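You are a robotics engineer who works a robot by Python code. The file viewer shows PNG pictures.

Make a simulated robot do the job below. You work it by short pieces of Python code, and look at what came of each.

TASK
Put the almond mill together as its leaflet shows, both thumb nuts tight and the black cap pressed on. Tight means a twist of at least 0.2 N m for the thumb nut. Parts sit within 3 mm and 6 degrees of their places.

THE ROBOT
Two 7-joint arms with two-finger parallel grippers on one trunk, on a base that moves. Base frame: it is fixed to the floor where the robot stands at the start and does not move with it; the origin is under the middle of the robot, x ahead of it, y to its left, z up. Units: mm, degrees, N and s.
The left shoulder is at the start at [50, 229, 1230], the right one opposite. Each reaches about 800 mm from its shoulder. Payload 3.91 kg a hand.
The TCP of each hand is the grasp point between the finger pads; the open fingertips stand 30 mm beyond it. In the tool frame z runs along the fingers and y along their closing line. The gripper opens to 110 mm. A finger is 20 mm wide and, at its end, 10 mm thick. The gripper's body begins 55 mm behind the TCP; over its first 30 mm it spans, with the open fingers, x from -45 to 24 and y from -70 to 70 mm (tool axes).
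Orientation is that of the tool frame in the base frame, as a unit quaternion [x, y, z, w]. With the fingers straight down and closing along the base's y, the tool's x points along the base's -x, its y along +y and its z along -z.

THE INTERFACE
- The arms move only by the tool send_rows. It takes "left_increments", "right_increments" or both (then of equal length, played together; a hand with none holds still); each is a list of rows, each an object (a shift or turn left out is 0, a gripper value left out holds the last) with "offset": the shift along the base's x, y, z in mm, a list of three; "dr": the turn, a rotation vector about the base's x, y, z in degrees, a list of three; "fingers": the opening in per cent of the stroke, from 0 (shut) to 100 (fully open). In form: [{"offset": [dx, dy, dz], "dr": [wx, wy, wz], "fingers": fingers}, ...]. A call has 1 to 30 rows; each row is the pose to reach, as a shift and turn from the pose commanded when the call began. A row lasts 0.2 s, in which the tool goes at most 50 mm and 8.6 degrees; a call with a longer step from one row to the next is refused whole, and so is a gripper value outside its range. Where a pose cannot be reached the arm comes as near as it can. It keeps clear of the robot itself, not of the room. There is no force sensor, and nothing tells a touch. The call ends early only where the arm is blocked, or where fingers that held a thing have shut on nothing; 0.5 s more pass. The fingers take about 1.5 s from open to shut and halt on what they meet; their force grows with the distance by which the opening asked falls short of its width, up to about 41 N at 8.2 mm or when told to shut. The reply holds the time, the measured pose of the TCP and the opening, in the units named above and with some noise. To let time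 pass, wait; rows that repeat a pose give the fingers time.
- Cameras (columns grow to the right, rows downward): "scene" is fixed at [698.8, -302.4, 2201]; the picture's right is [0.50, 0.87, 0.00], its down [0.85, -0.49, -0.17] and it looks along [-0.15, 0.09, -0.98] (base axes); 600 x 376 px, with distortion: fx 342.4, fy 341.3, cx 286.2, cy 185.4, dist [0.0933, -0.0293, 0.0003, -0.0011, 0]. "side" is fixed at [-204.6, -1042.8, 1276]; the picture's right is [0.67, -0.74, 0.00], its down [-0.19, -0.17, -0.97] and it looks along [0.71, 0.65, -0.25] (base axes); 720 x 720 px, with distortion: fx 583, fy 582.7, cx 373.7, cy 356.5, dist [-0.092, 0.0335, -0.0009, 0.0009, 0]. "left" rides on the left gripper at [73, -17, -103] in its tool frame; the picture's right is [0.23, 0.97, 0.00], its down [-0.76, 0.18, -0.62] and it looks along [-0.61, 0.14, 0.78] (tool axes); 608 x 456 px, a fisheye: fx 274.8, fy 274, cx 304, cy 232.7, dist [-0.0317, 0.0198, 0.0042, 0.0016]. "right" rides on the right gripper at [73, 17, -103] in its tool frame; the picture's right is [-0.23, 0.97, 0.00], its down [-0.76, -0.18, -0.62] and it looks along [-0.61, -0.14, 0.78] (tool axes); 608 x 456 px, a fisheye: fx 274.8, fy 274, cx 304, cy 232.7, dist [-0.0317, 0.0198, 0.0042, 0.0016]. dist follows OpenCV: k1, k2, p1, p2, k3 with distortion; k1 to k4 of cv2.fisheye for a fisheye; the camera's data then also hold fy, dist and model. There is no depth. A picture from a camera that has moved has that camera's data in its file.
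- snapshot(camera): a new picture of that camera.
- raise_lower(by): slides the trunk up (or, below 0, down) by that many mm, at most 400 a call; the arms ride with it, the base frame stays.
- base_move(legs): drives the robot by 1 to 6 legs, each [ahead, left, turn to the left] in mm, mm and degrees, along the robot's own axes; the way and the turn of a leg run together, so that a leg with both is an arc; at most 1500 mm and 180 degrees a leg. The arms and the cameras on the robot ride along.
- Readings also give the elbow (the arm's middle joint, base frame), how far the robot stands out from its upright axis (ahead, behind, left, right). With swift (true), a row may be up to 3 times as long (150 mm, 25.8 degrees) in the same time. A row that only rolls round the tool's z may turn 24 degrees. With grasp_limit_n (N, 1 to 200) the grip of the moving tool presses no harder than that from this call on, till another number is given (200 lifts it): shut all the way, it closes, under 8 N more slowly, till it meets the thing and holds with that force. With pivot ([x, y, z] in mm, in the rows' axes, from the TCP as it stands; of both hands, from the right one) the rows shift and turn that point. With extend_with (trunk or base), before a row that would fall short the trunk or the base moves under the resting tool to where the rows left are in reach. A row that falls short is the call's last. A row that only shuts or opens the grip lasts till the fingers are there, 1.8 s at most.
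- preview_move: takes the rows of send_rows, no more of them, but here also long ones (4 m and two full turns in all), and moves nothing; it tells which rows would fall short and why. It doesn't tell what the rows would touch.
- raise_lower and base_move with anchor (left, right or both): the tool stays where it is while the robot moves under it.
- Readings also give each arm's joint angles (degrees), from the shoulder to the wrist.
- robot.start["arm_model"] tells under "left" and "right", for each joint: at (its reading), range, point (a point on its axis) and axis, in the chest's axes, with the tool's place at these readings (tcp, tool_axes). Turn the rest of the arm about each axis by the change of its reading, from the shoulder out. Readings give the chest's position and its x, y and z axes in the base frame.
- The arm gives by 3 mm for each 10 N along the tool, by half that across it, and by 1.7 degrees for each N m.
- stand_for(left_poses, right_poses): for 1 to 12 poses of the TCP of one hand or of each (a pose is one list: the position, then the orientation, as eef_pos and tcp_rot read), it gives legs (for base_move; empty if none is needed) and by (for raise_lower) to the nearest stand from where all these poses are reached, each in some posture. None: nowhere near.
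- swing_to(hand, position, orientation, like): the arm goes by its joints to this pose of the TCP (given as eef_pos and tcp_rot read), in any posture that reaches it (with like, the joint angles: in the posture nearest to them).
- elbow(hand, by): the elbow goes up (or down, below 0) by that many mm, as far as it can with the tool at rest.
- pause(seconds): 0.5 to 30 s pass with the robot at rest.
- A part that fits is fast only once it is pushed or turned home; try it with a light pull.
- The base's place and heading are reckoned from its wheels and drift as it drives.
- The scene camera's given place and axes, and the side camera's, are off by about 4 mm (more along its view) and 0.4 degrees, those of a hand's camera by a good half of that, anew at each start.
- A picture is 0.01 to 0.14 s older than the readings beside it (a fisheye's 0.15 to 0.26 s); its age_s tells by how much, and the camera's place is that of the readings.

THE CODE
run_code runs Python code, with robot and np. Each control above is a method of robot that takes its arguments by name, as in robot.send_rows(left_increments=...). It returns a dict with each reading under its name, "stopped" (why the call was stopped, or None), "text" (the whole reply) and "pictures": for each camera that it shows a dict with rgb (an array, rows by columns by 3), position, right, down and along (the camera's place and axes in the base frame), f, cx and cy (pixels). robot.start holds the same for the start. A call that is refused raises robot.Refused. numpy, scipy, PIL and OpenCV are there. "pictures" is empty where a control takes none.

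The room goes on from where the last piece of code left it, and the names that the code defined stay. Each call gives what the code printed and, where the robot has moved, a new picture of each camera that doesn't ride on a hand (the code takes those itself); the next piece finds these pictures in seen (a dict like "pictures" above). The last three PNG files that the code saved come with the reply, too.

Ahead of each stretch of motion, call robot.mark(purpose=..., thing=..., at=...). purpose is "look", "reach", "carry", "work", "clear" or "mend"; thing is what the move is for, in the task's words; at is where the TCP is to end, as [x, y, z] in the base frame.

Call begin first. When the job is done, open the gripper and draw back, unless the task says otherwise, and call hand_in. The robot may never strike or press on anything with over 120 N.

Request:
begin()

```text
The code runs in /workdir/runs/start0.
clock: 0.0
left_eef_pos: [410.5, -68.3, 1228.1]
left_tcp_rot: [0.0, 1.0, 0.0, -0.001]
left_gripper_width: 110.1
left_joint angles: [121.5, 1.1, -95.2, 76.3, -58.4, 93.3, -105.2]
left_elbow: [316.3, 215.8, 1389.2]
right_eef_pos: [303.7, -391.1, 1167.7]
right_tcp_rot: [-0.001, 1.0, 0.0, 0.0]
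right_gripper_width: 110.2
right_joint angles: [49.8, 89.0, -22.8, 122.8, -75.1, 112.9, -143.5]
right_elbow: [69.7, -538.8, 1234.6]
trunk travel left (down, up): [-450.0, 53.0]
robot x, y, heading: [-0.4, -1.7, -0.1]
stands out: [456.0, 295.0, 295.0, 601.0]
chest position: [-0.8, 0.9, 1229.3]
chest axes: [[1.0, 0.0, 0.0], [0.0, 1.0, 0.0], [0.0, 0.0, 1.0]]
at 0 s; pictures: scene, side
```

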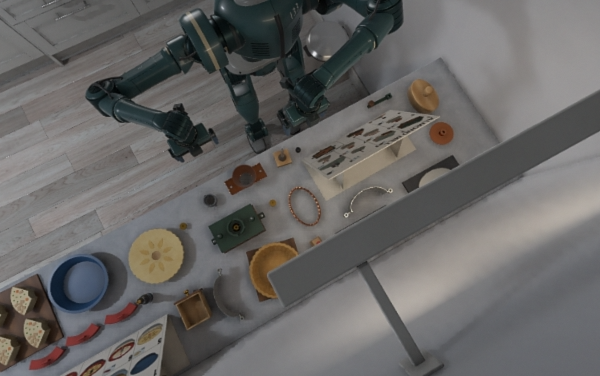

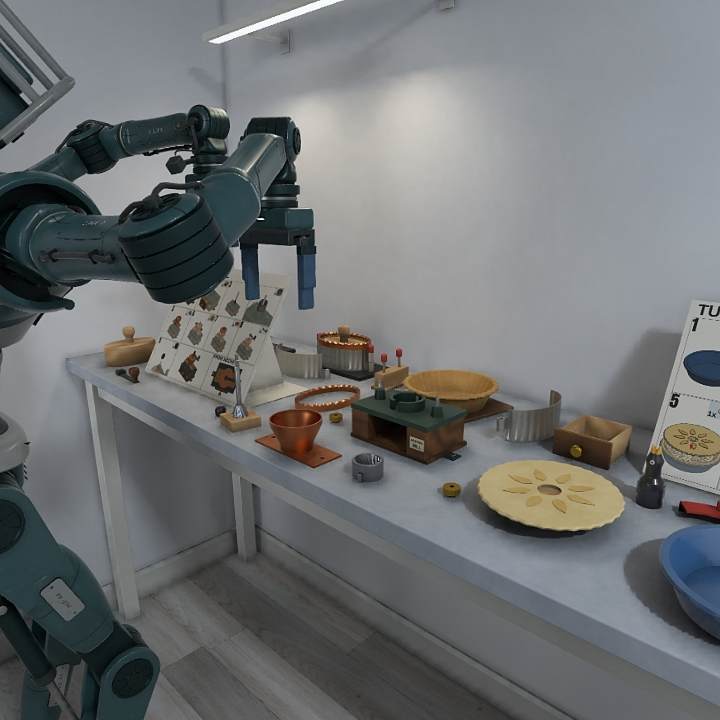

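```python
import cv2, json
from PIL import Image
print(robot.start.keys())
print(robot.start['text'])
print(json.dumps(robot.start['arm_model'],default=lambda o: np.array(o).tolist()))
P={}
for c in ['scene','side','left','right']:
    r=robot.snapshot(camera=c)
    p=r['pictures'][c]; P[c]=p
    print(c,{k:v for k,v in p.items() if k!='rgb'})
def save(p,name,s=1,box=None):
    a=p['rgb'] if isinstance(p,dict) else p
    if box: a=a[box[1]:box[3],box[0]:box[2]]
    if s!=1: a=cv2.resize(a,None,fx=s,fy=s,interpolation=cv2.INTER_CUBIC)
    Image.fromarray(np.asarray(a).astype('uint8')).save(name)
save(P['left'],'l.png',2);save(P['right'],'r.png',2);save(P['side'],'s.png',5,(130,250,330,450))
```

```text
dict_keys(['stopped', 'text', 'clock', 'left_eef_pos', 'left_tcp_rot', 'left_gripper_width', 'left_joint angles', 'left_elbow', 'right_eef_pos', 'right_tcp_rot', 'right_gripper_width', 'right_joint angles', 'right_elbow', 'trunk travel left (down, up)', 'robot x, y, heading', 'stands out', 'chest position', 'chest axes', 'pictures', 'arm_model'])
clock: 0.0
left_eef_pos: [410.5, -68.3, 1228.1]
left_tcp_rot: [0.0, 1.0, 0.0, -0.001]
left_gripper_width: 110.1
left_joint angles: [121.5, 1.1, -95.2, 76.3, -58.4, 93.3, -105.2]
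left_elbow: [316.3, 215.8, 1389.2]
right_eef_pos: [303.7, -391.1, 1167.7]
right_tcp_rot: [-0.001, 1.0, 0.0, 0.0]
right_gripper_width: 110.2
right_joint angles: [49.8, 89.0, -22.8, 122.8, -75.1, 112.9, -143.5]
right_elbow: [69.7, -538.8, 1234.6]
trunk travel left (down, up): [-450.0, 53.0]
robot x, y, heading: [-0.4, -1.7, -0.1]
stands out: [456.0, 295.0, 295.0, 601.0]
chest position: [-0.8, 0.9, 1229.3]
chest axes: [[1.0, 0.0, 0.0], [0.0, 1.0, 0.0], [0.0, 0.0, 1.0]]
{"left": {"at": [121.49, 1.12, -95.19, 76.32, -58.37, 93.31, -105.24], "range": [[-66.0, 170.0], [-23.0, 147.0], [-147.0, 147.0], [2.0, 144.0], [-164.0, 164.0], [-115.0, 115.0], [-172.0, 172.0]], "point": [[50.0, 164.6, 0.0], [50.0, 229.0, 0.0], [129.3, 230.8, 48.6], [315.6, 215.1, 160.6], [357.1, 127.8, 176.7], [410.9, -68.6, 188.6], [410.9, -68.7, 133.6]], "axis": [[0.0, -1.0, 0.0], [-0.5224, 0.0, 0.8527], [-0.8525, -0.0195, -0.5223], [0.5188, 0.0905, -0.8501], [-0.2636, 0.9629, -0.0584], [0.9645, 0.2641, -0.0002], [0.0, 0.0007, 1.0]], "slides": [false, false, false, false, false, false, false], "tcp": [410.9, -68.8, -1.4], "tool_axes": [[-1.0, -0.0012, 0.0], [-0.0012, 1.0, -0.0007], [0.0, -0.0007, -1.0]]}, "right": {"at": [49.85, 88.99, -22.79, 122.8, -75.1, 112.86, -143.55], "range": [[-66.0, 170.0], [-23.0, 147.0], [-147.0, 147.0], [2.0, 144.0], [-164.0, 164.0], [-115.0, 115.0], [-172.0, 172.0]], "point": [[50.0, -164.6, 0.0], [50.0, -229.0, 0.0], [51.3, -322.0, -1.1], [72.0, -538.8, 5.6], [153.0, -503.0, 47.6], [304.2, -391.3, 126.9], [304.2, -391.3, 71.9]], "axis": [[0.0, -1.0, 0.0], [-0.6448, 0.0, -0.7644], [0.0135, -0.9998, -0.0114], [-0.4548, -0.0163, 0.8904], [0.7412, 0.5474, 0.3886], [-0.5941, 0.8044, 0.0], [0.0001, 0.0001, -1.0]], "slides": [false, false, false, false, false, false, false], "tcp":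 [304.2, -391.3, -63.1], "tool_axes": [[-1.0, 0.0001, -0.0001], [0.0001, 1.0, 0.0001], [0.0001, 0.0001, -1.0]]}}
scene {'position': array([ 698.8, -302.4, 2201. ]), 'right': array([0.5014, 0.8652, 0.    ]), 'down': array([ 0.852 , -0.4938, -0.1737]), 'along': array([-0.1503,  0.0871, -0.9848]), 'f': 342.4, 'cx': 286.2, 'cy': 185.4, 'fy': 341.3, 'dist': array([ 0.0933, -0.0293,  0.0003, -0.0011,  0.    ]), 'model': 'radial', 'age_s': 0.083}
side {'position': array([ -204.6, -1042.8,  1276. ]), 'right': array([ 0.6742, -0.7385,  0.    ]), 'down': array([-0.187 , -0.1707, -0.9674]), 'along': array([ 0.7145,  0.6522, -0.2532]), 'f': 583.0, 'cx': 373.7, 'cy': 356.5, 'fy': 582.7, 'dist': array([-0.092 ,  0.0335, -0.0009,  0.0009,  0.    ]), 'model': 'radial', 'age_s': 0.047}
left {'position': array([ 339.4,  -85.3, 1333.5]), 'right': array([-0.2291,  0.9734, -0.0016]), 'down': array([0.7616, 0.1802, 0.6225]), 'along': array([ 0.6063,  0.1414, -0.7826]), 'f': 274.8, 'cx': 304.0, 'cy': 232.7, 'fy': 274.0, 'dist': array([-0.0317,  0.0198,  0.0042,  0.0016]), 'model': 'fisheye', 'age_s': 0.185}
right {'position': array([ 232.2, -374.5, 1270.7]), 'right': array([ 2.276e-01,  9.737e-01, -6.000e-04]), 'down': array([ 0.7615, -0.1776,  0.6234]), 'along': array([ 0.6069, -0.1424, -0.7819]), 'f': 274.8, 'cx': 304.0, 'cy': 232.7, 'fy': 274.0, 'dist': array([-0.0317,  0.0198,  0.0042,  0.0016]), 'model': 'fisheye', 'age_s': 0.229}
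at 0 s; pictures: l.png, r.png, s.png
```

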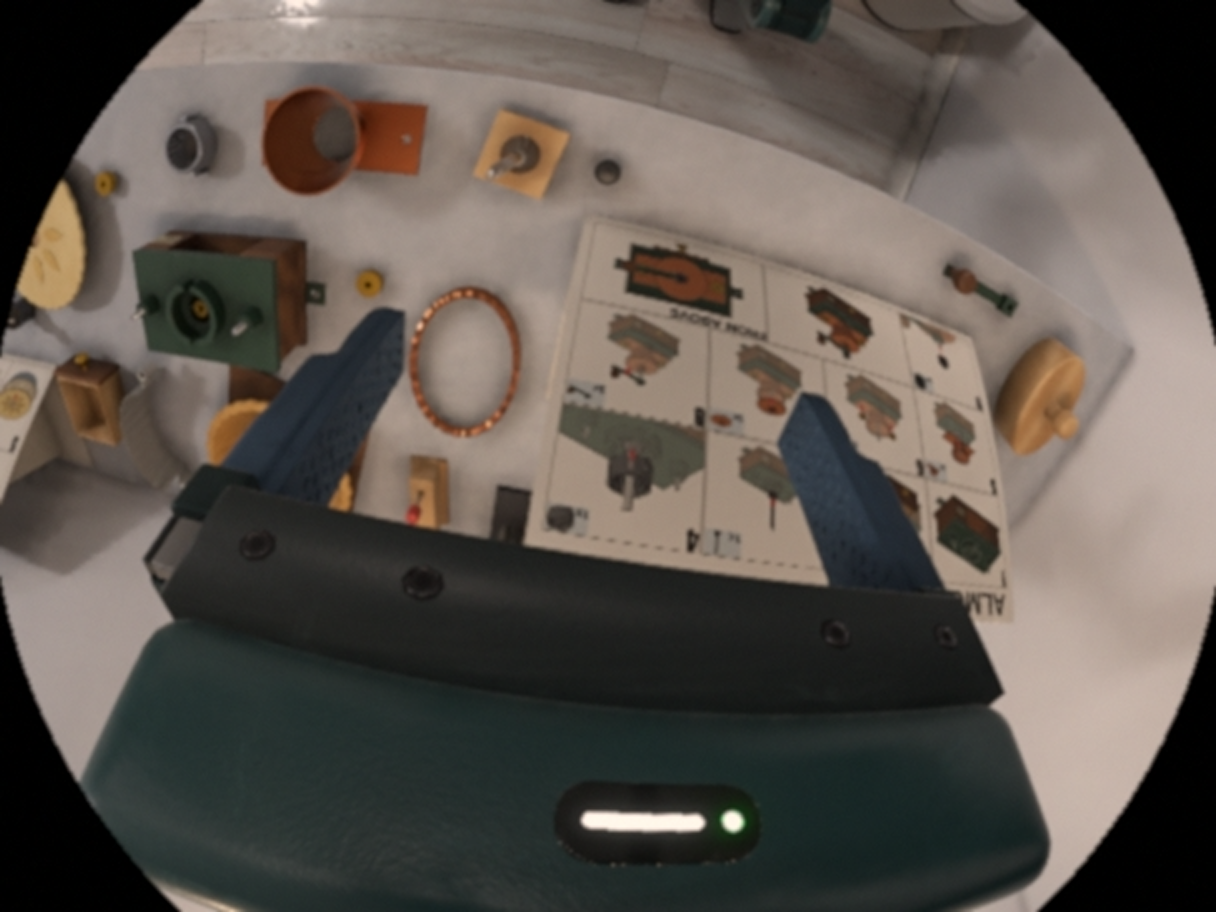

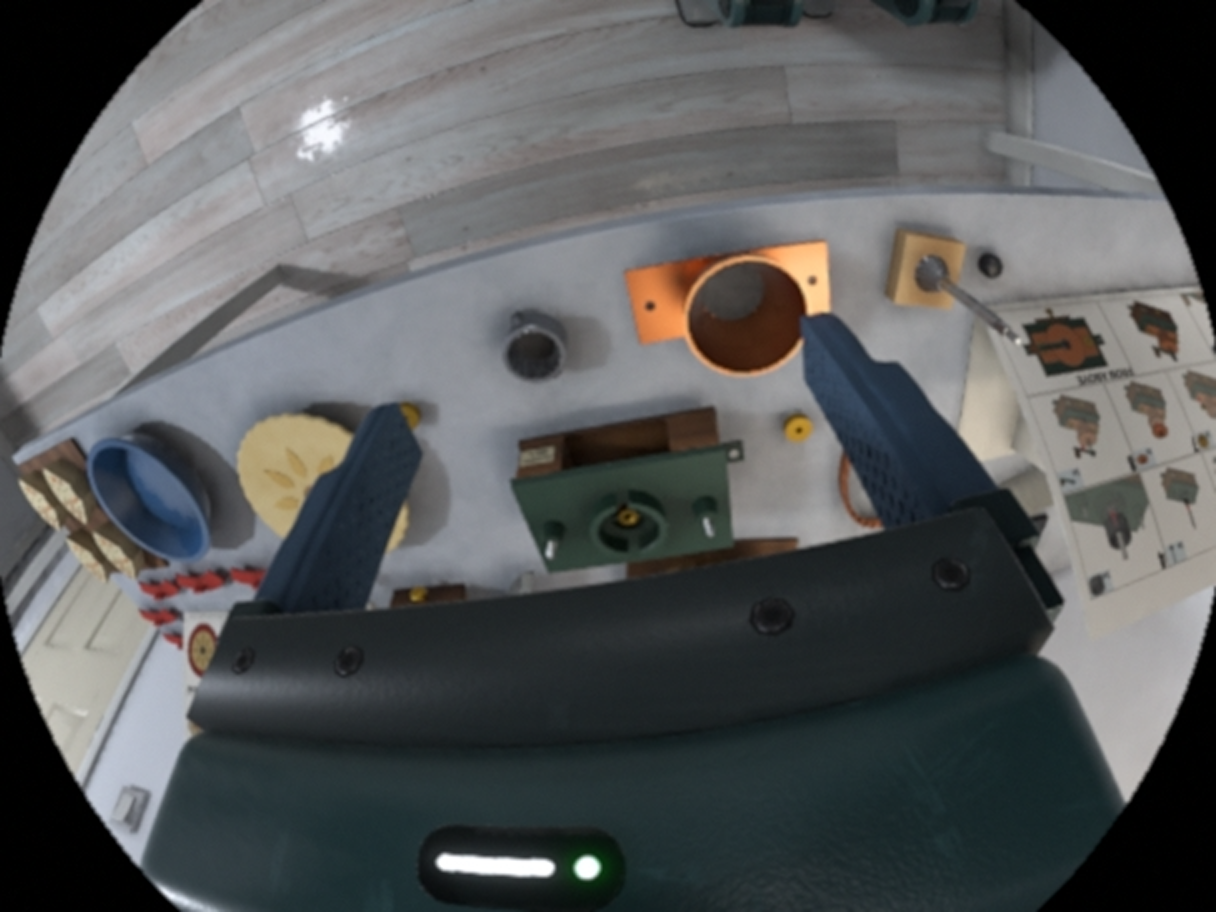

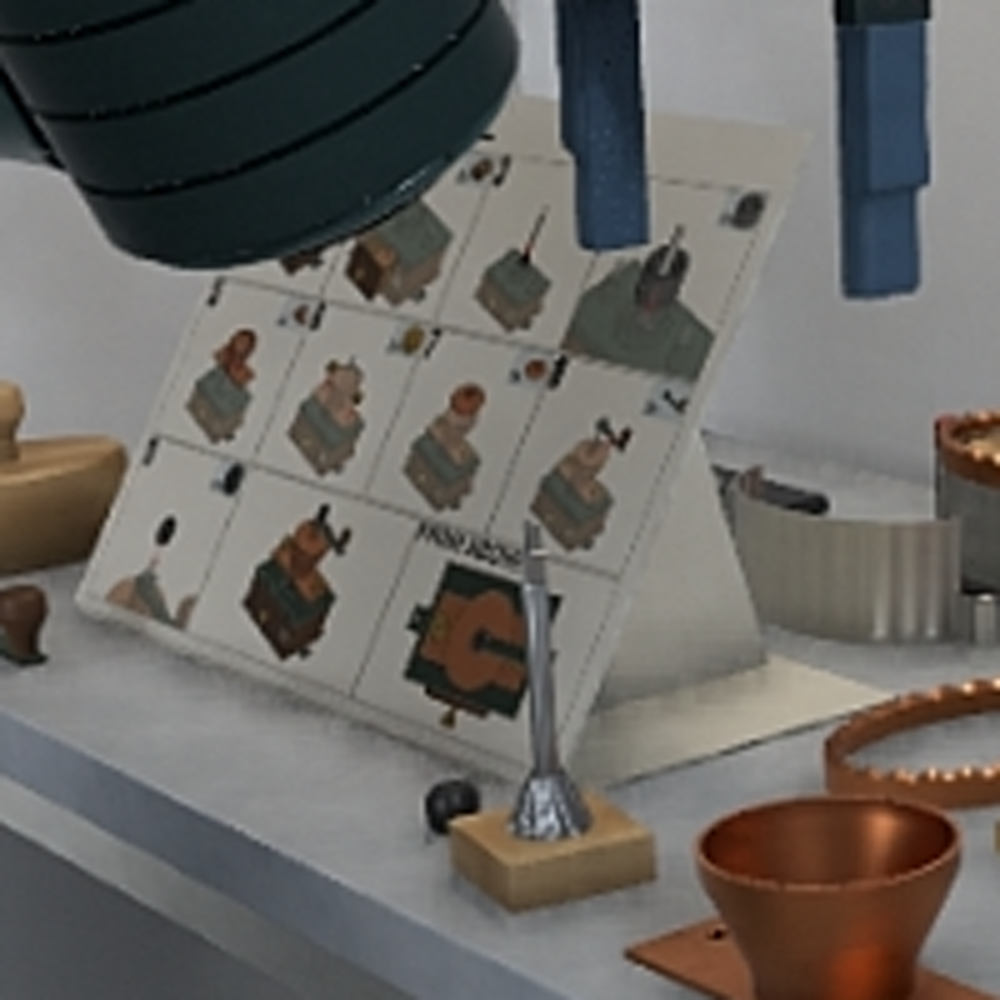

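```python
from scipy.spatial.transform import Rotation as Rot
from scipy.optimize import least_squares
def K(p): return np.array([[p['f'],0,p['cx']],[0,p['fy'],p['cy']],[0,0,1.]])
def RC(p):
    M=np.array([p['right'],p['down'],p['along']]).T
    u,s,v=np.linalg.svd(M); return u@v
def proj(p,X):
    X=np.atleast_2d(np.array(X,float)); Y=(X-p['position'])@RC(p)
    if p['model']=='fisheye':
        r=np.hypot(Y[:,0],Y[:,1])+1e-12; th=np.arctan2(r,Y[:,2]); k=p['dist']
        td=th*(1+k[0]*th**2+k[1]*th**4+k[2]*th**6+k[3]*th**8)
        return np.c_[p['f']*td*Y[:,0]/r+p['cx'],p['fy']*td*Y[:,1]/r+p['cy']]
    x=Y[:,0]/Y[:,2];y=Y[:,1]/Y[:,2];k1,k2,p1,p2,k3=p['dist'];r2=x*x+y*y
    g=1+k1*r2+k2*r2**2+k3*r2**3
    xd=x*g+2*p1*x*y+p2*(r2+2*x*x); yd=y*g+p1*(r2+2*y*y)+2*p2*x*y
    return np.c_[p['f']*xd+p['cx'],p['fy']*yd+p['cy']]
def ray(p,uv):
    uv=np.array(uv,float).reshape(-1,1,2)
    if p['model']=='fisheye':
        n=cv2.fisheye.undistortPoints(uv,K(p),np.array(p['dist'],float).reshape(4,1))
    else: n=cv2.undistortPoints(uv,K(p),np.array(p['dist'],float))
    d=np.c_[n.reshape(-1,2),np.ones(len(n))]@RC(p).T
    return d/np.linalg.norm(d,axis=1,keepdims=True)
def onz(p,uv,z):
    d=ray(p,uv); t=(z-p['position'][2])/d[:,2]
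    return (p['position']+d*t[:,None]).squeeze()
def tri(*obs):
    A=np.zeros((3,3));b=np.zeros(3)
    for p,uv in obs:
        d=ray(p,uv)[0];M=np.eye(3)-np.outer(d,d);A+=M;b+=M@p['position']
    X=np.linalg.solve(A,b)
    return X.round(1),[ (proj(p,X)[0]-uv).round(1).tolist() for p,uv in obs]
def snap(c,n=4):
    ps=[robot.snapshot(camera=c)['pictures'][c] for i in range(n)]
    p=dict(ps[-1]); p['rgb']=np.mean([q['rgb'].astype(float) for q in ps],0).round().astype('uint8')
    for k in ['position','right','down','along']: p[k]=np.mean([q[k] for q in ps],0)
    return p
def plane(p,O,U,V,W,H,s=3):
    # picture of plane O+u*U+v*V ; s px per mm
    u,v=np.meshgrid(np.arange(int(W*s))/s,np.arange(int(H*s))/s)
    X=np.array(O)+u.reshape(-1,1)*np.array(U)+v.reshape(-1,1)*np.array(V)
    m=proj(p,X).reshape(u.shape+(2,)).astype('float32')
    return cv2.remap(p['rgb'],m[...,0],m[...,1],cv2.INTER_CUBIC)
def crop(p,name,box,s=5,grid=True,pts=None,gain=1):
    a=p['rgb'][box[1]:box[3],box[0]:box[2]]
    a=cv2.resize(a,None,fx=s,fy=s,interpolation=cv2.INTER_CUBIC)
    if gain!=1: a=(255*(a/255.)**(1/gain)).astype('uint8')
    a=np.ascontiguousarray(a)
    if grid:
        st=10 if s>=5 else 20
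        for u in range(-(-box[0]//st)*st,box[2],st):
            x=int((u-box[0]+.5)*s); cv2.line(a,(x,0),(x,8),(0,255,255),1); cv2.putText(a,str(u),(x-12,20),0,.35,(0,255,255),1)
        for v in range(-(-box[1]//st)*st,box[3],st):
            y=int((v-box[1]+.5)*s); cv2.line(a,(0,y),(8,y),(0,255,255),1); cv2.putText(a,str(v),(10,y+4),0,.35,(0,255,255),1)
    if pts is not None:
        for q in proj(p,pts):
            cv2.circle(a,(int(round((q[0]-box[0]+.5)*s-.5)),int(round((q[1]-box[1]+.5)*s-.5))),1,(255,0,255),-1)
    if name: Image.fromarray(a).save(name)
    return a
for c in ['scene','side','left','right']: P[c]=snap(c,8)
crop(P['scene'],'a.png',(150,120,340,340),5)
crop(P['scene'],'b.png',(280,60,480,240),5)
crop(P['side'],'c.png',(200,330,480,520),4)
```

```text
at 0 s; pictures: a.png, b.png, c.png
```

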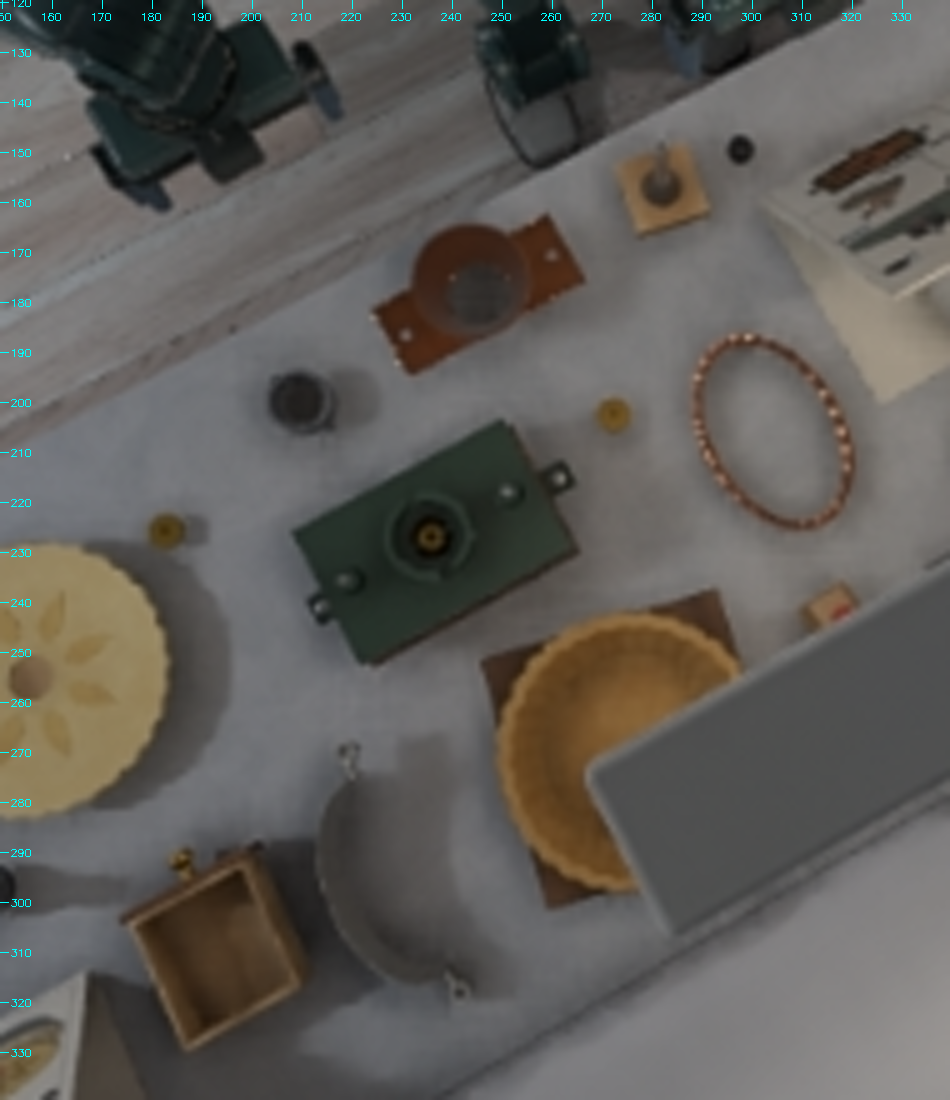

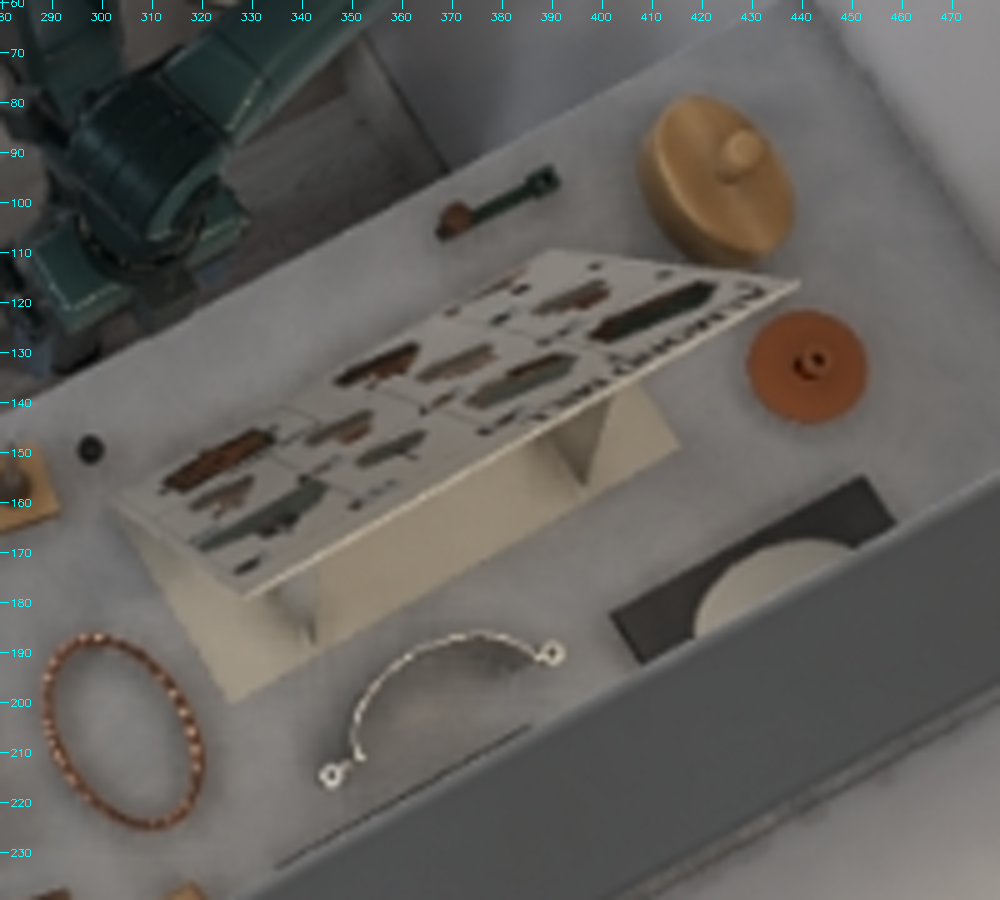

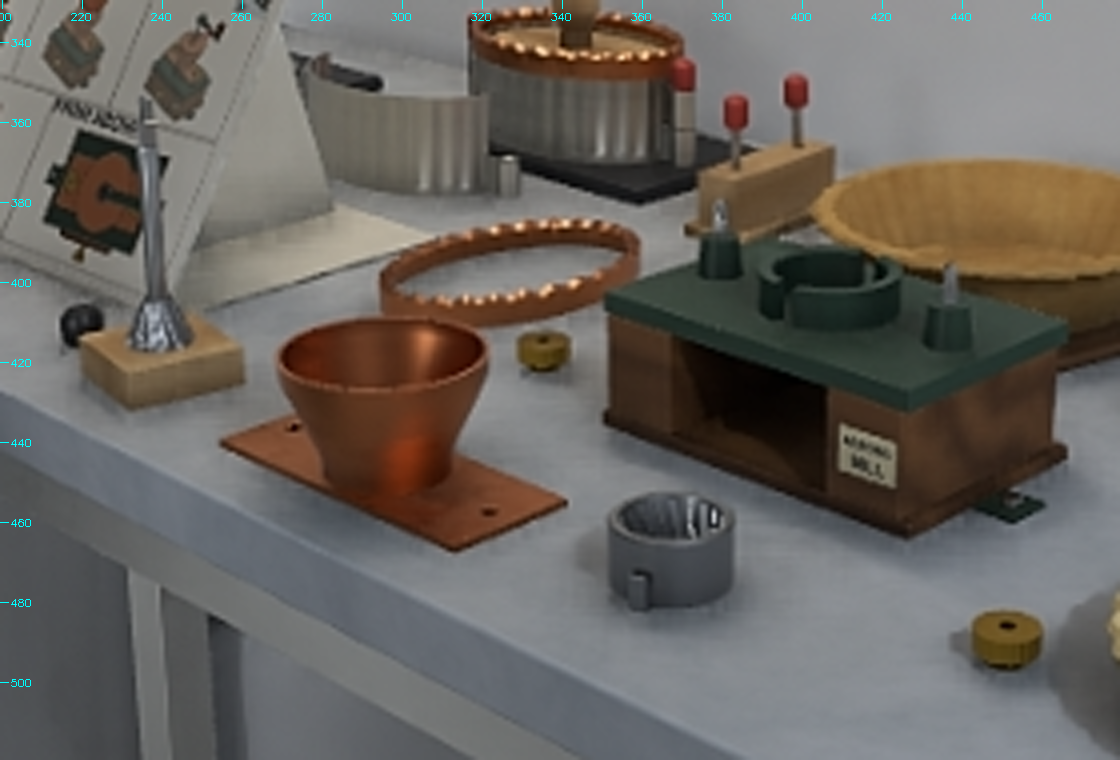

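```python
S,D,L,Rr=P['scene'],P['side'],P['left'],P['right']
print('nut1',tri((S,(182.7,225.4)),(D,(451.5,485.7)),(L,(52,91.5))))
print('nut2',tri((S,(272.3,202.2)),(D,(335.3,414.2)),(L,(184.5,142)),(Rr,(399,214.8))))
print('hopper hole',tri((S,(230.6,186.4)),(D,(321.8,457.5)),(Rr,(324.8,152.7))))
print('hopper hole',tri((S,(260,170.6)),(D,(273,436.4)),(Rr,(405.8,140)),(L,(203,69.3))))
print('leaflet BR',tri((S,(302,160)),(D,(240,408)),(L,(294,107.5))))
print('leaflet TR',tri((S,(328.5,178.5)),(D,(291.5,276))))
print('leaflet BL',tri((S,(390,109.5)),(D,(144.5,371)),(L,(487,163))))
print('leaflet TL',tri((S,(440,116)),(L,(506,310))))
crop(L,'a.png',(250,90,550,330),4)
```

```text
nut1 (array([ 439.1, -605.1,  880.2]), [[0.2, 1.4], [-1.9, -0.6], [-0.3, -1.7]])
nut2 (array([ 531.9, -267. ,  881.2]), [[0.2, 1.1], [-0.9, -0.3], [-1.2, -1.0], [1.3, -0.8]])
hopper hole (array([ 392.6, -378.5,  871.5]), [[-0.3, 1.0], [-1.1, -0.8], [0.4, -1.3]])
hopper hole (array([ 395.4, -246.3,  870.4]), [[0.1, 1.0], [-0.7, -0.4], [0.8, -0.6], [-0.4, -1.1]])
leaflet BR (array([440. , -79.6, 872.3]), [[-0.0, 0.5], [-0.9, -0.2], [-0.1, -0.1]])
leaflet TR (array([ 585.8,  -82. , 1130.3]), [[-0.2, 0.9], [-1.4, -0.3]])
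leaflet BL (array([432.9, 334.9, 869.7]), [[-0.9, -0.2], [-2.4, 0.6], [-1.1, 3.5]])
leaflet TL (array([ 587.2,  338.3, 1126.6]), [[-0.1, 0.3], [0.4, -0.0]])
at 0 s; pictures: a.png
```

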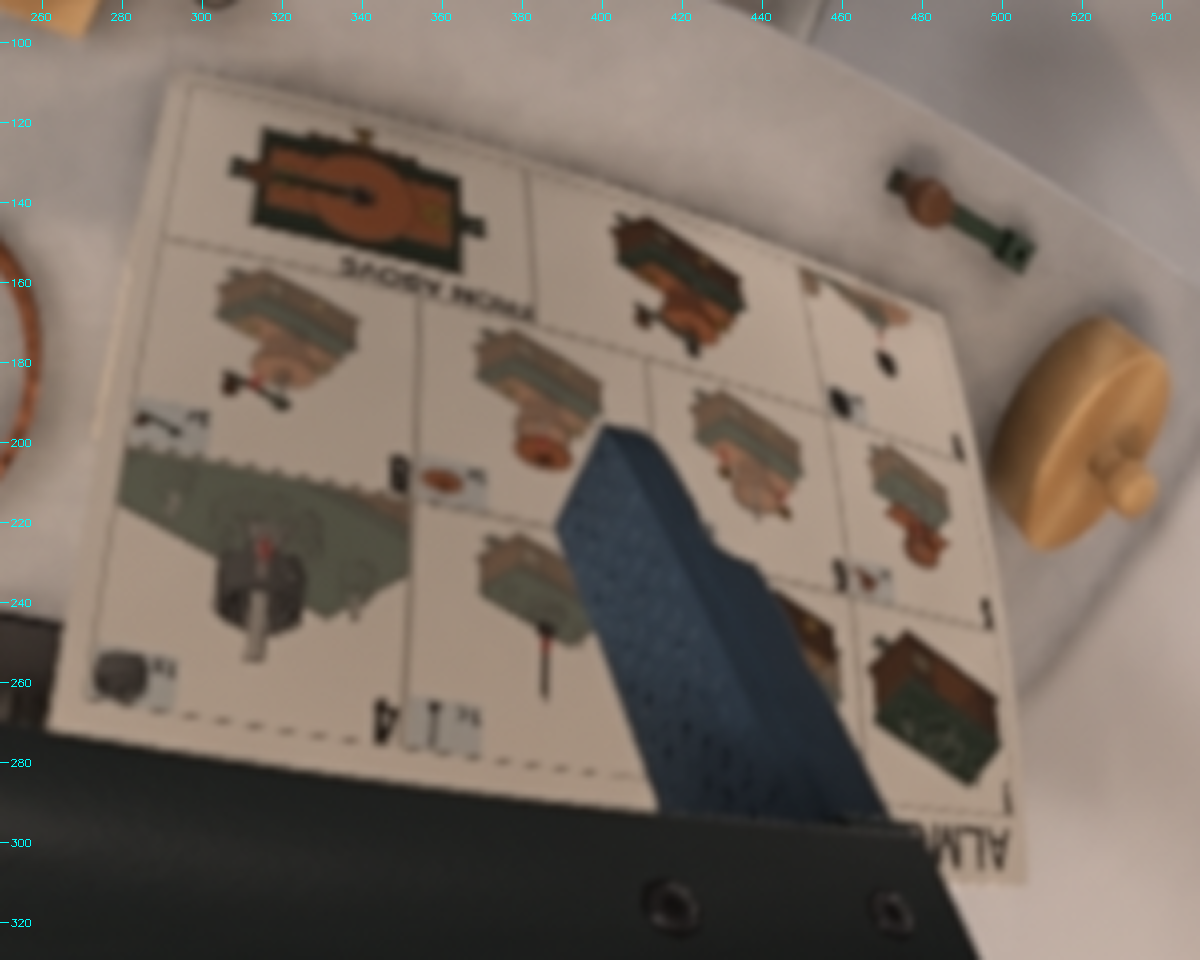

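```python
LO=np.array([586.5,340,1129.]);LU=np.array([0,-1,0.]);LV=np.array([-148,0,-257.]);LV/=np.linalg.norm(LV)
for n,p in zip('abc',[L,D,Rr]):
    save(plane(p,LO,LU,LV,425,300,3),n+'.png')
```

```text
at 0 s; pictures: a.png, b.png, c.png
```

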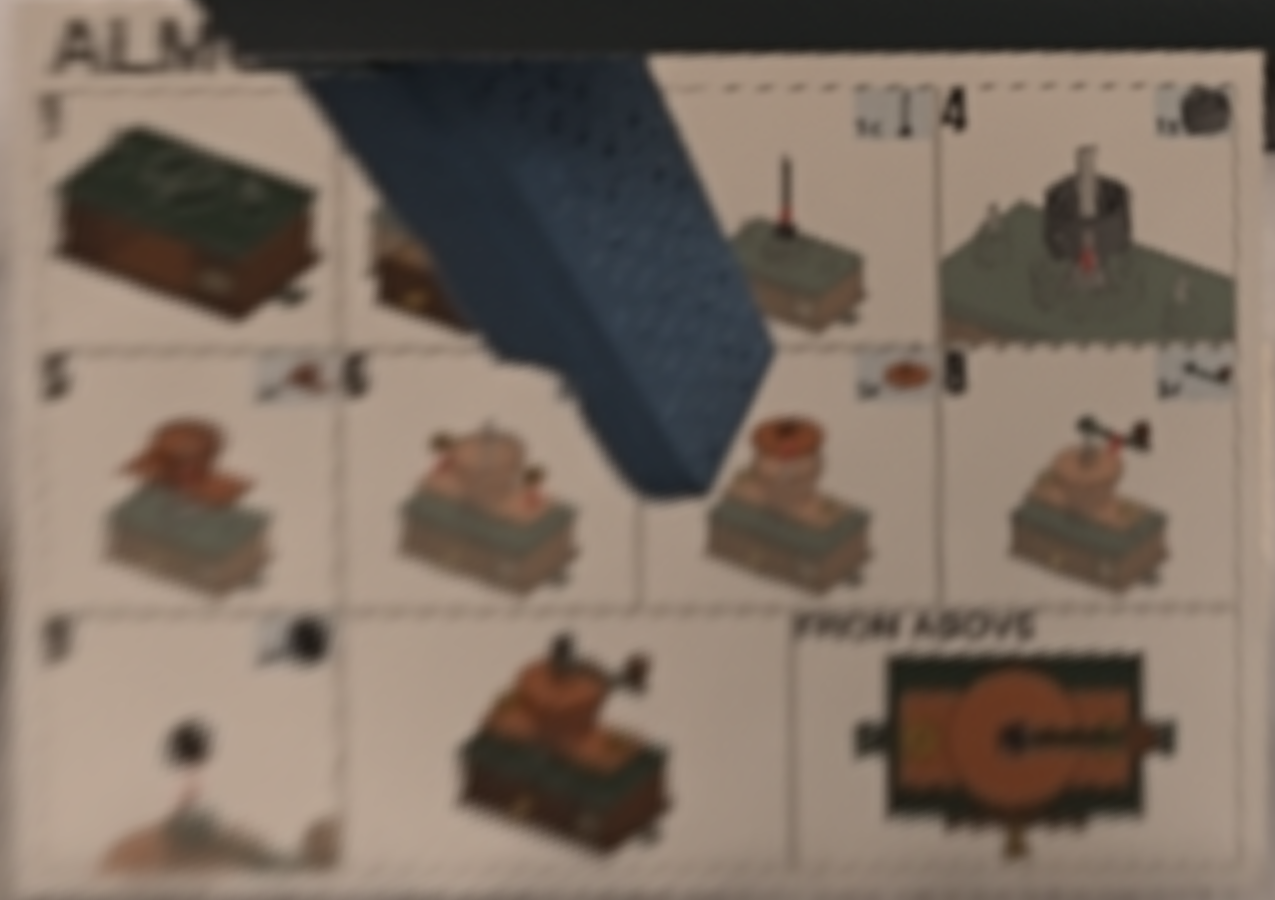

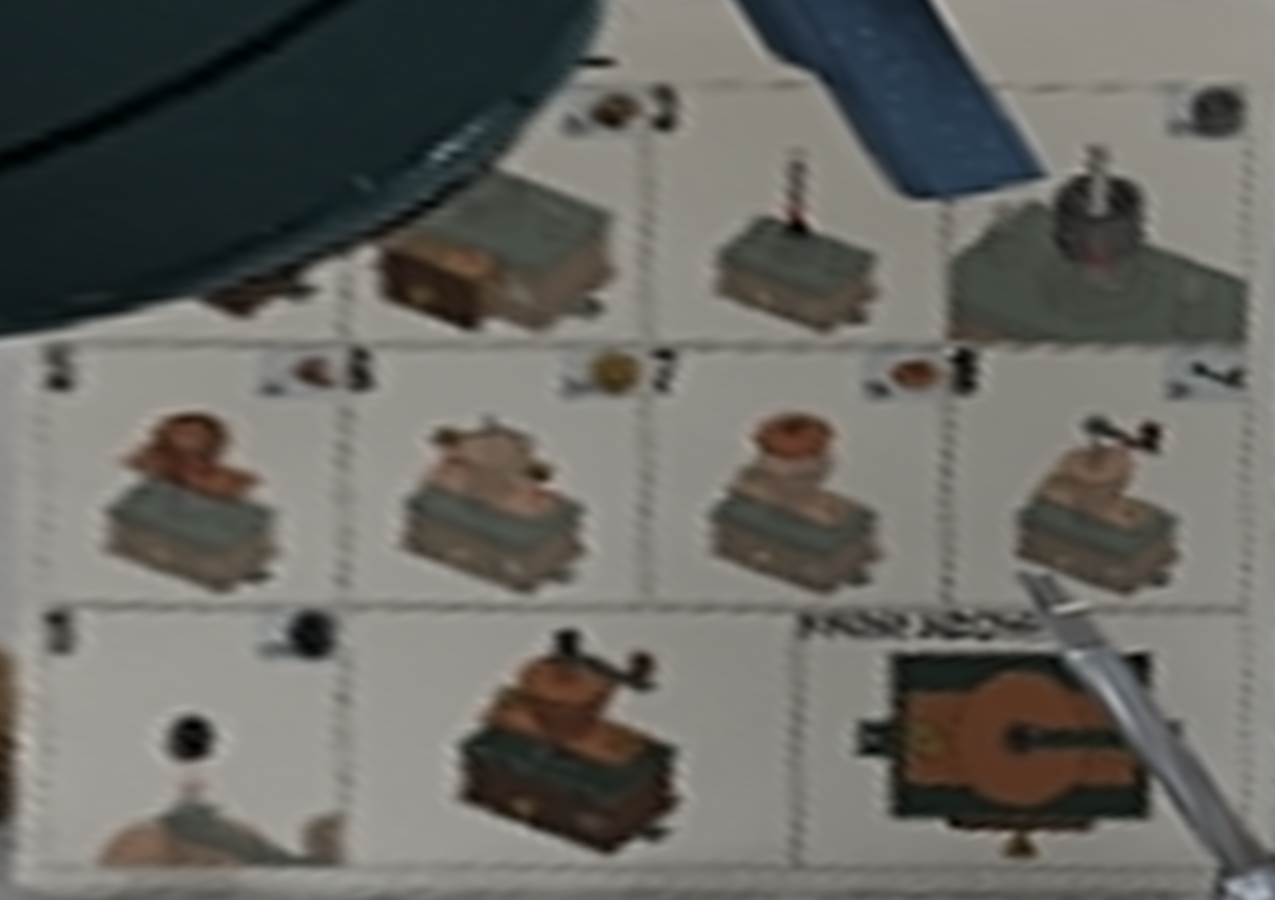

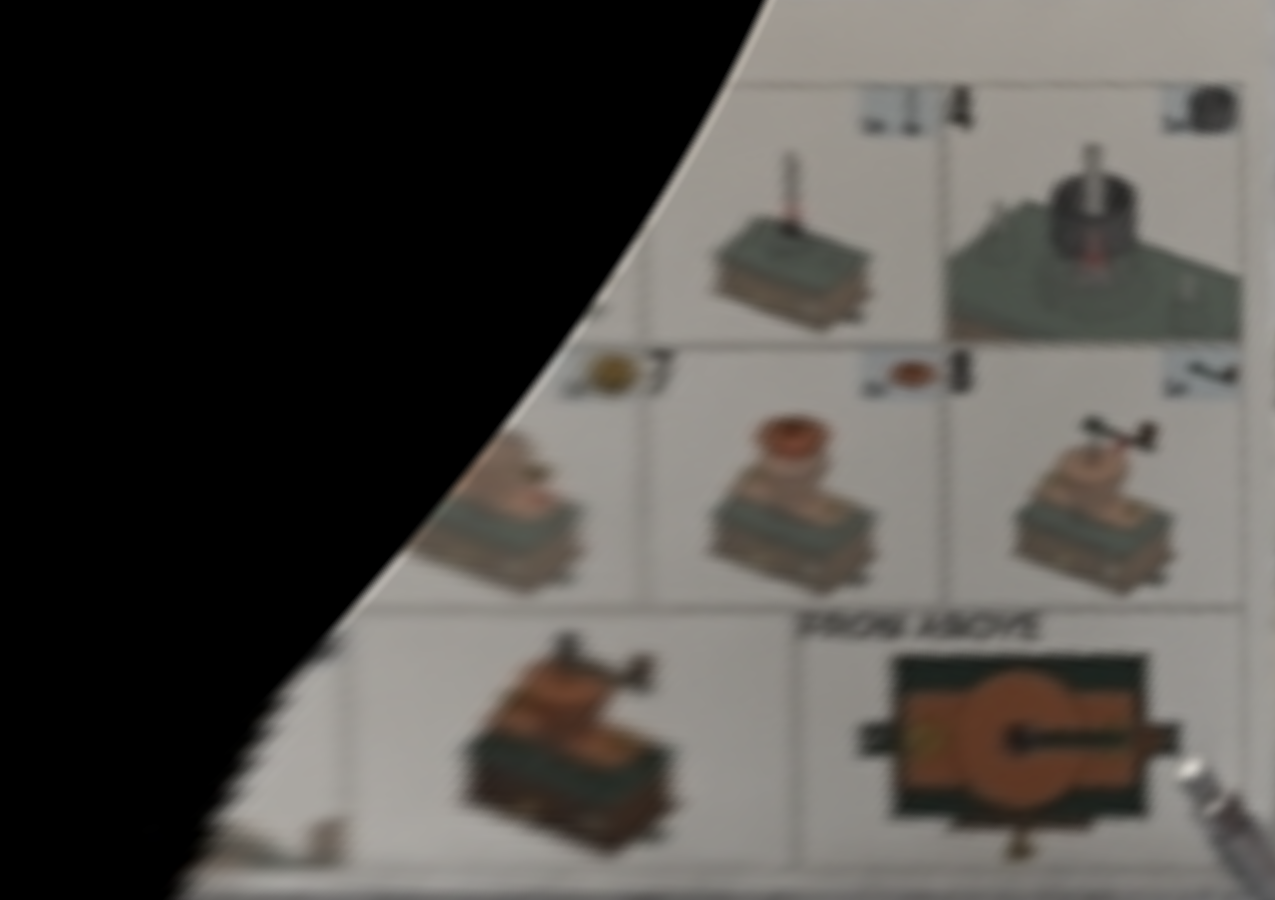

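```python
def top(p,name,x0,x1,y0,y1,z,s=3,step=20,gain=1,pts=None,lines=False):
    # up = +x, left = +y
    a=plane(p,[x1,y1,z],[0,-1,0],[-1,0,0],y1-y0,x1-x0,s)
    if gain!=1: a=(255*(a/255.)**(1/gain)).astype('uint8')
    a=np.ascontiguousarray(a)
    for y in range(int(np.ceil(y0/step)*step),int(y1)+1,step):
        u=int(round((y1-y)*s)); cv2.line(a,(u,0),(u,8),(0,255,255),1); cv2.putText(a,str(y),(u-14,20),0,.35,(0,255,255),1)
        for x in range(int(np.ceil(x0/step)*step),int(x1)+1,step):
            v=int(round((x1-x)*s))
            if lines: cv2.circle(a,(u,v),1,(0,255,255),-1)
    for x in range(int(np.ceil(x0/step)*step),int(x1)+1,step):
        v=int(round((x1-x)*s)); cv2.line(a,(0,v),(8,v),(0,255,255),1); cv2.putText(a,str(x),(10,v+4),0,.35,(0,255,255),1)
    if name: Image.fromarray(a).save(name)
    return a
top(S,'a.png',250,950,-950,750,868,0.9,50,1.3)
crop(D,'b.png',(470,380,720,540),5,gain=1.3)
crop(Rr,'c.png',(230,110,430,310),5,gain=1.3)
```

```text
at 0 s; pictures: a.png, b.png, c.png
```

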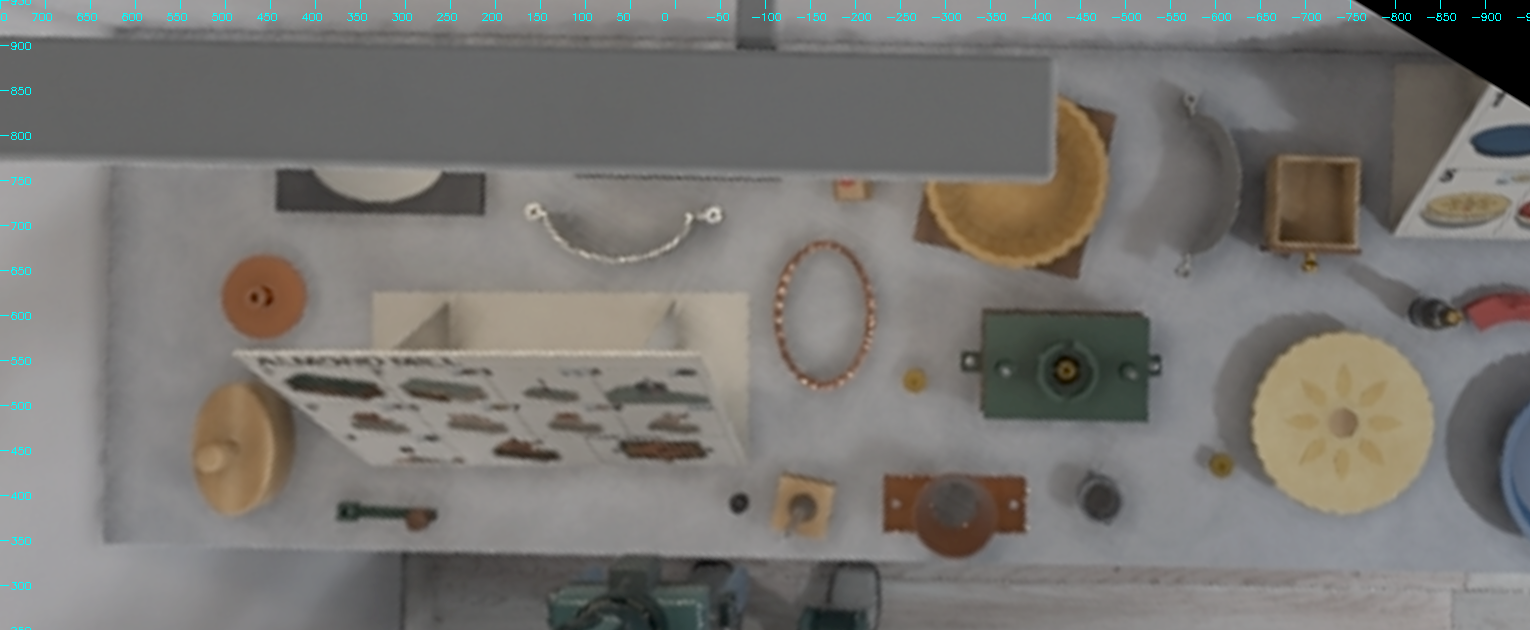

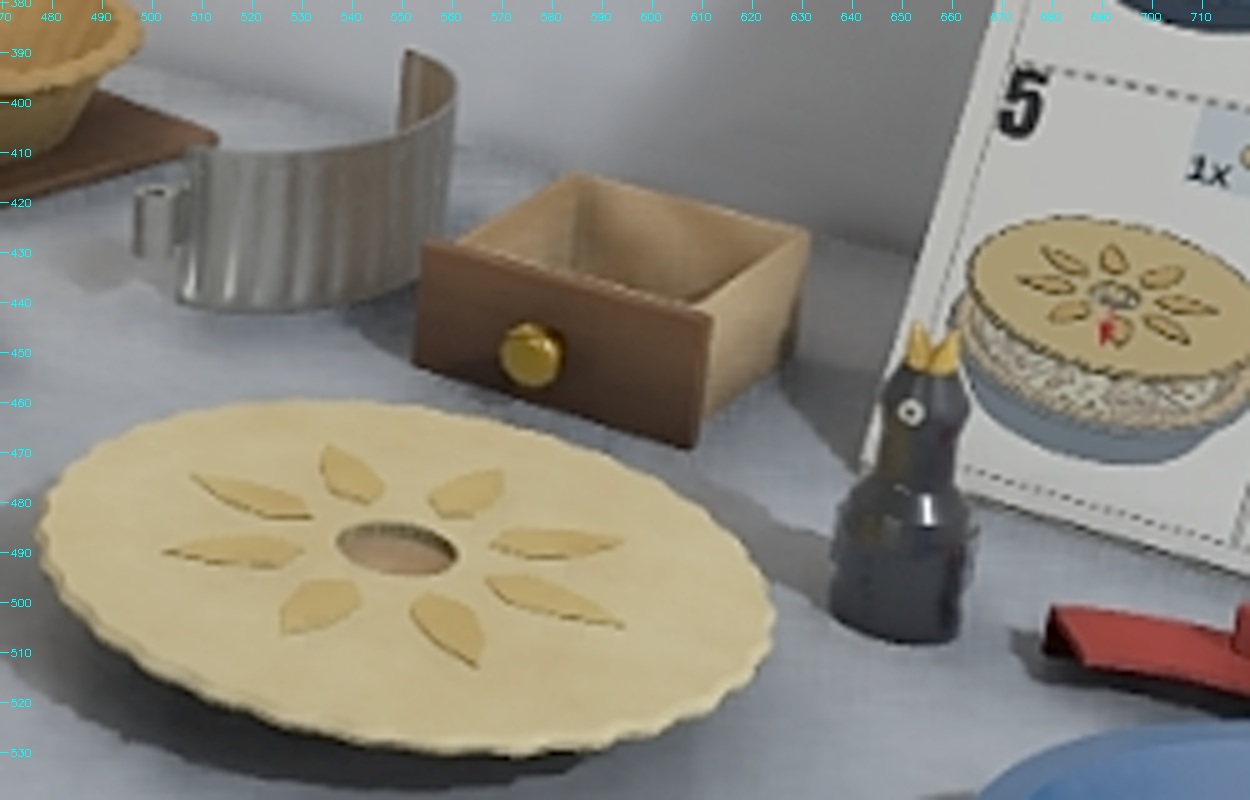

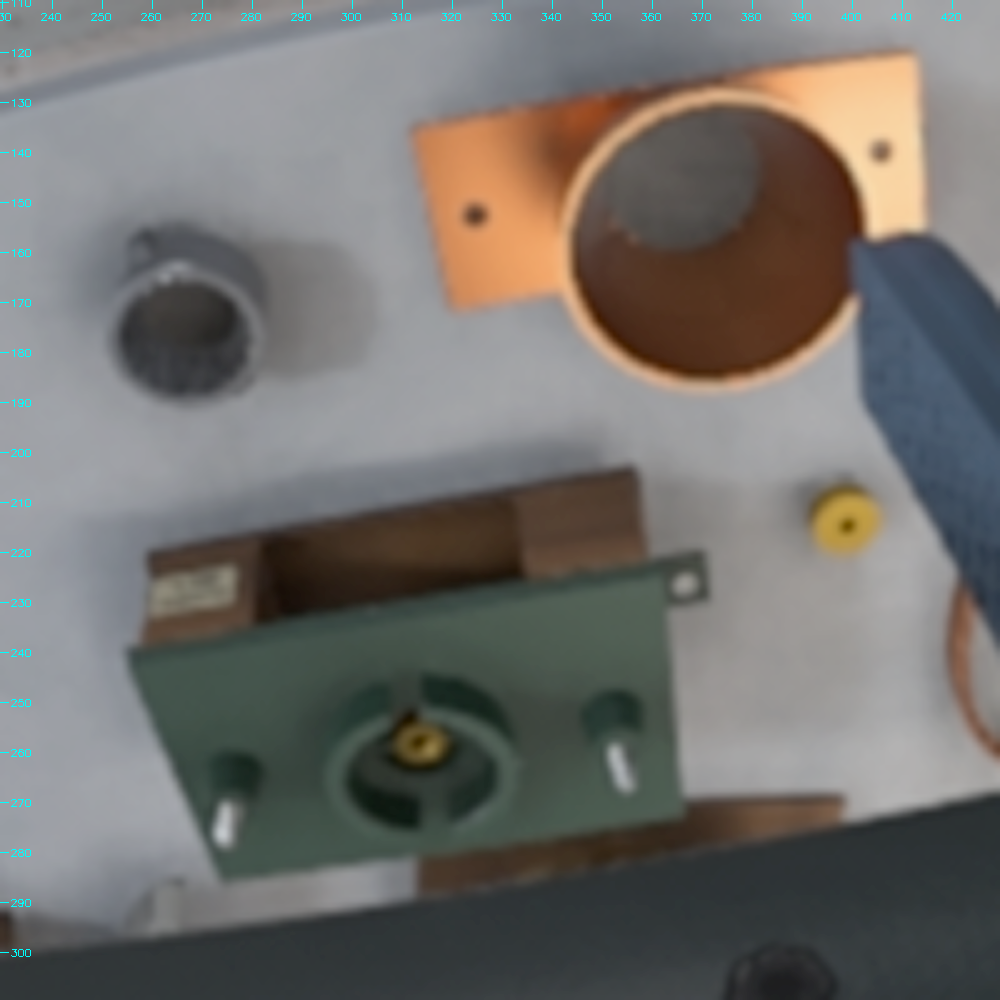

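```python
r=robot.snapshot(camera='right'); print(r.keys()); print(r['text'])
for h in ['left','right']:
    for i in range(4):
        r=robot.snapshot(camera=h);p=r['pictures'][h]
        print(h,r.get(h+'_eef_pos'),r.get(h+'_tcp_rot'),p['position'],p['along'])
crop(D,'a.png',(340,370,480,490),8,gain=1.5)
crop(S,'b.png',(195,185,285,265),12,gain=1.5)
crop(L,'c.png',(20,30,220,230),5,gain=1.4)
```

```text
dict_keys(['stopped', 'text', 'taken', 'pictures'])
taken
left None None [ 339.4  -85.3 1333.5] [ 0.6063  0.1414 -0.7826]
left None None [ 339.4  -85.3 1333.5] [ 0.6063  0.1414 -0.7826]
left None None [ 339.4  -85.3 1333.5] [ 0.6063  0.1414 -0.7826]
left None None [ 339.4  -85.3 1333.5] [ 0.6063  0.1414 -0.7826]
right None None [ 232.2 -374.5 1270.7] [ 0.6069 -0.1424 -0.7819]
right None None [ 232.2 -374.5 1270.7] [ 0.6069 -0.1424 -0.7819]
right None None [ 232.2 -374.5 1270.7] [ 0.6069 -0.1424 -0.7819]
right None None [ 232.2 -374.5 1270.7] [ 0.6069 -0.1424 -0.7819]
at 0 s; pictures: a.png, b.png, c.png
```

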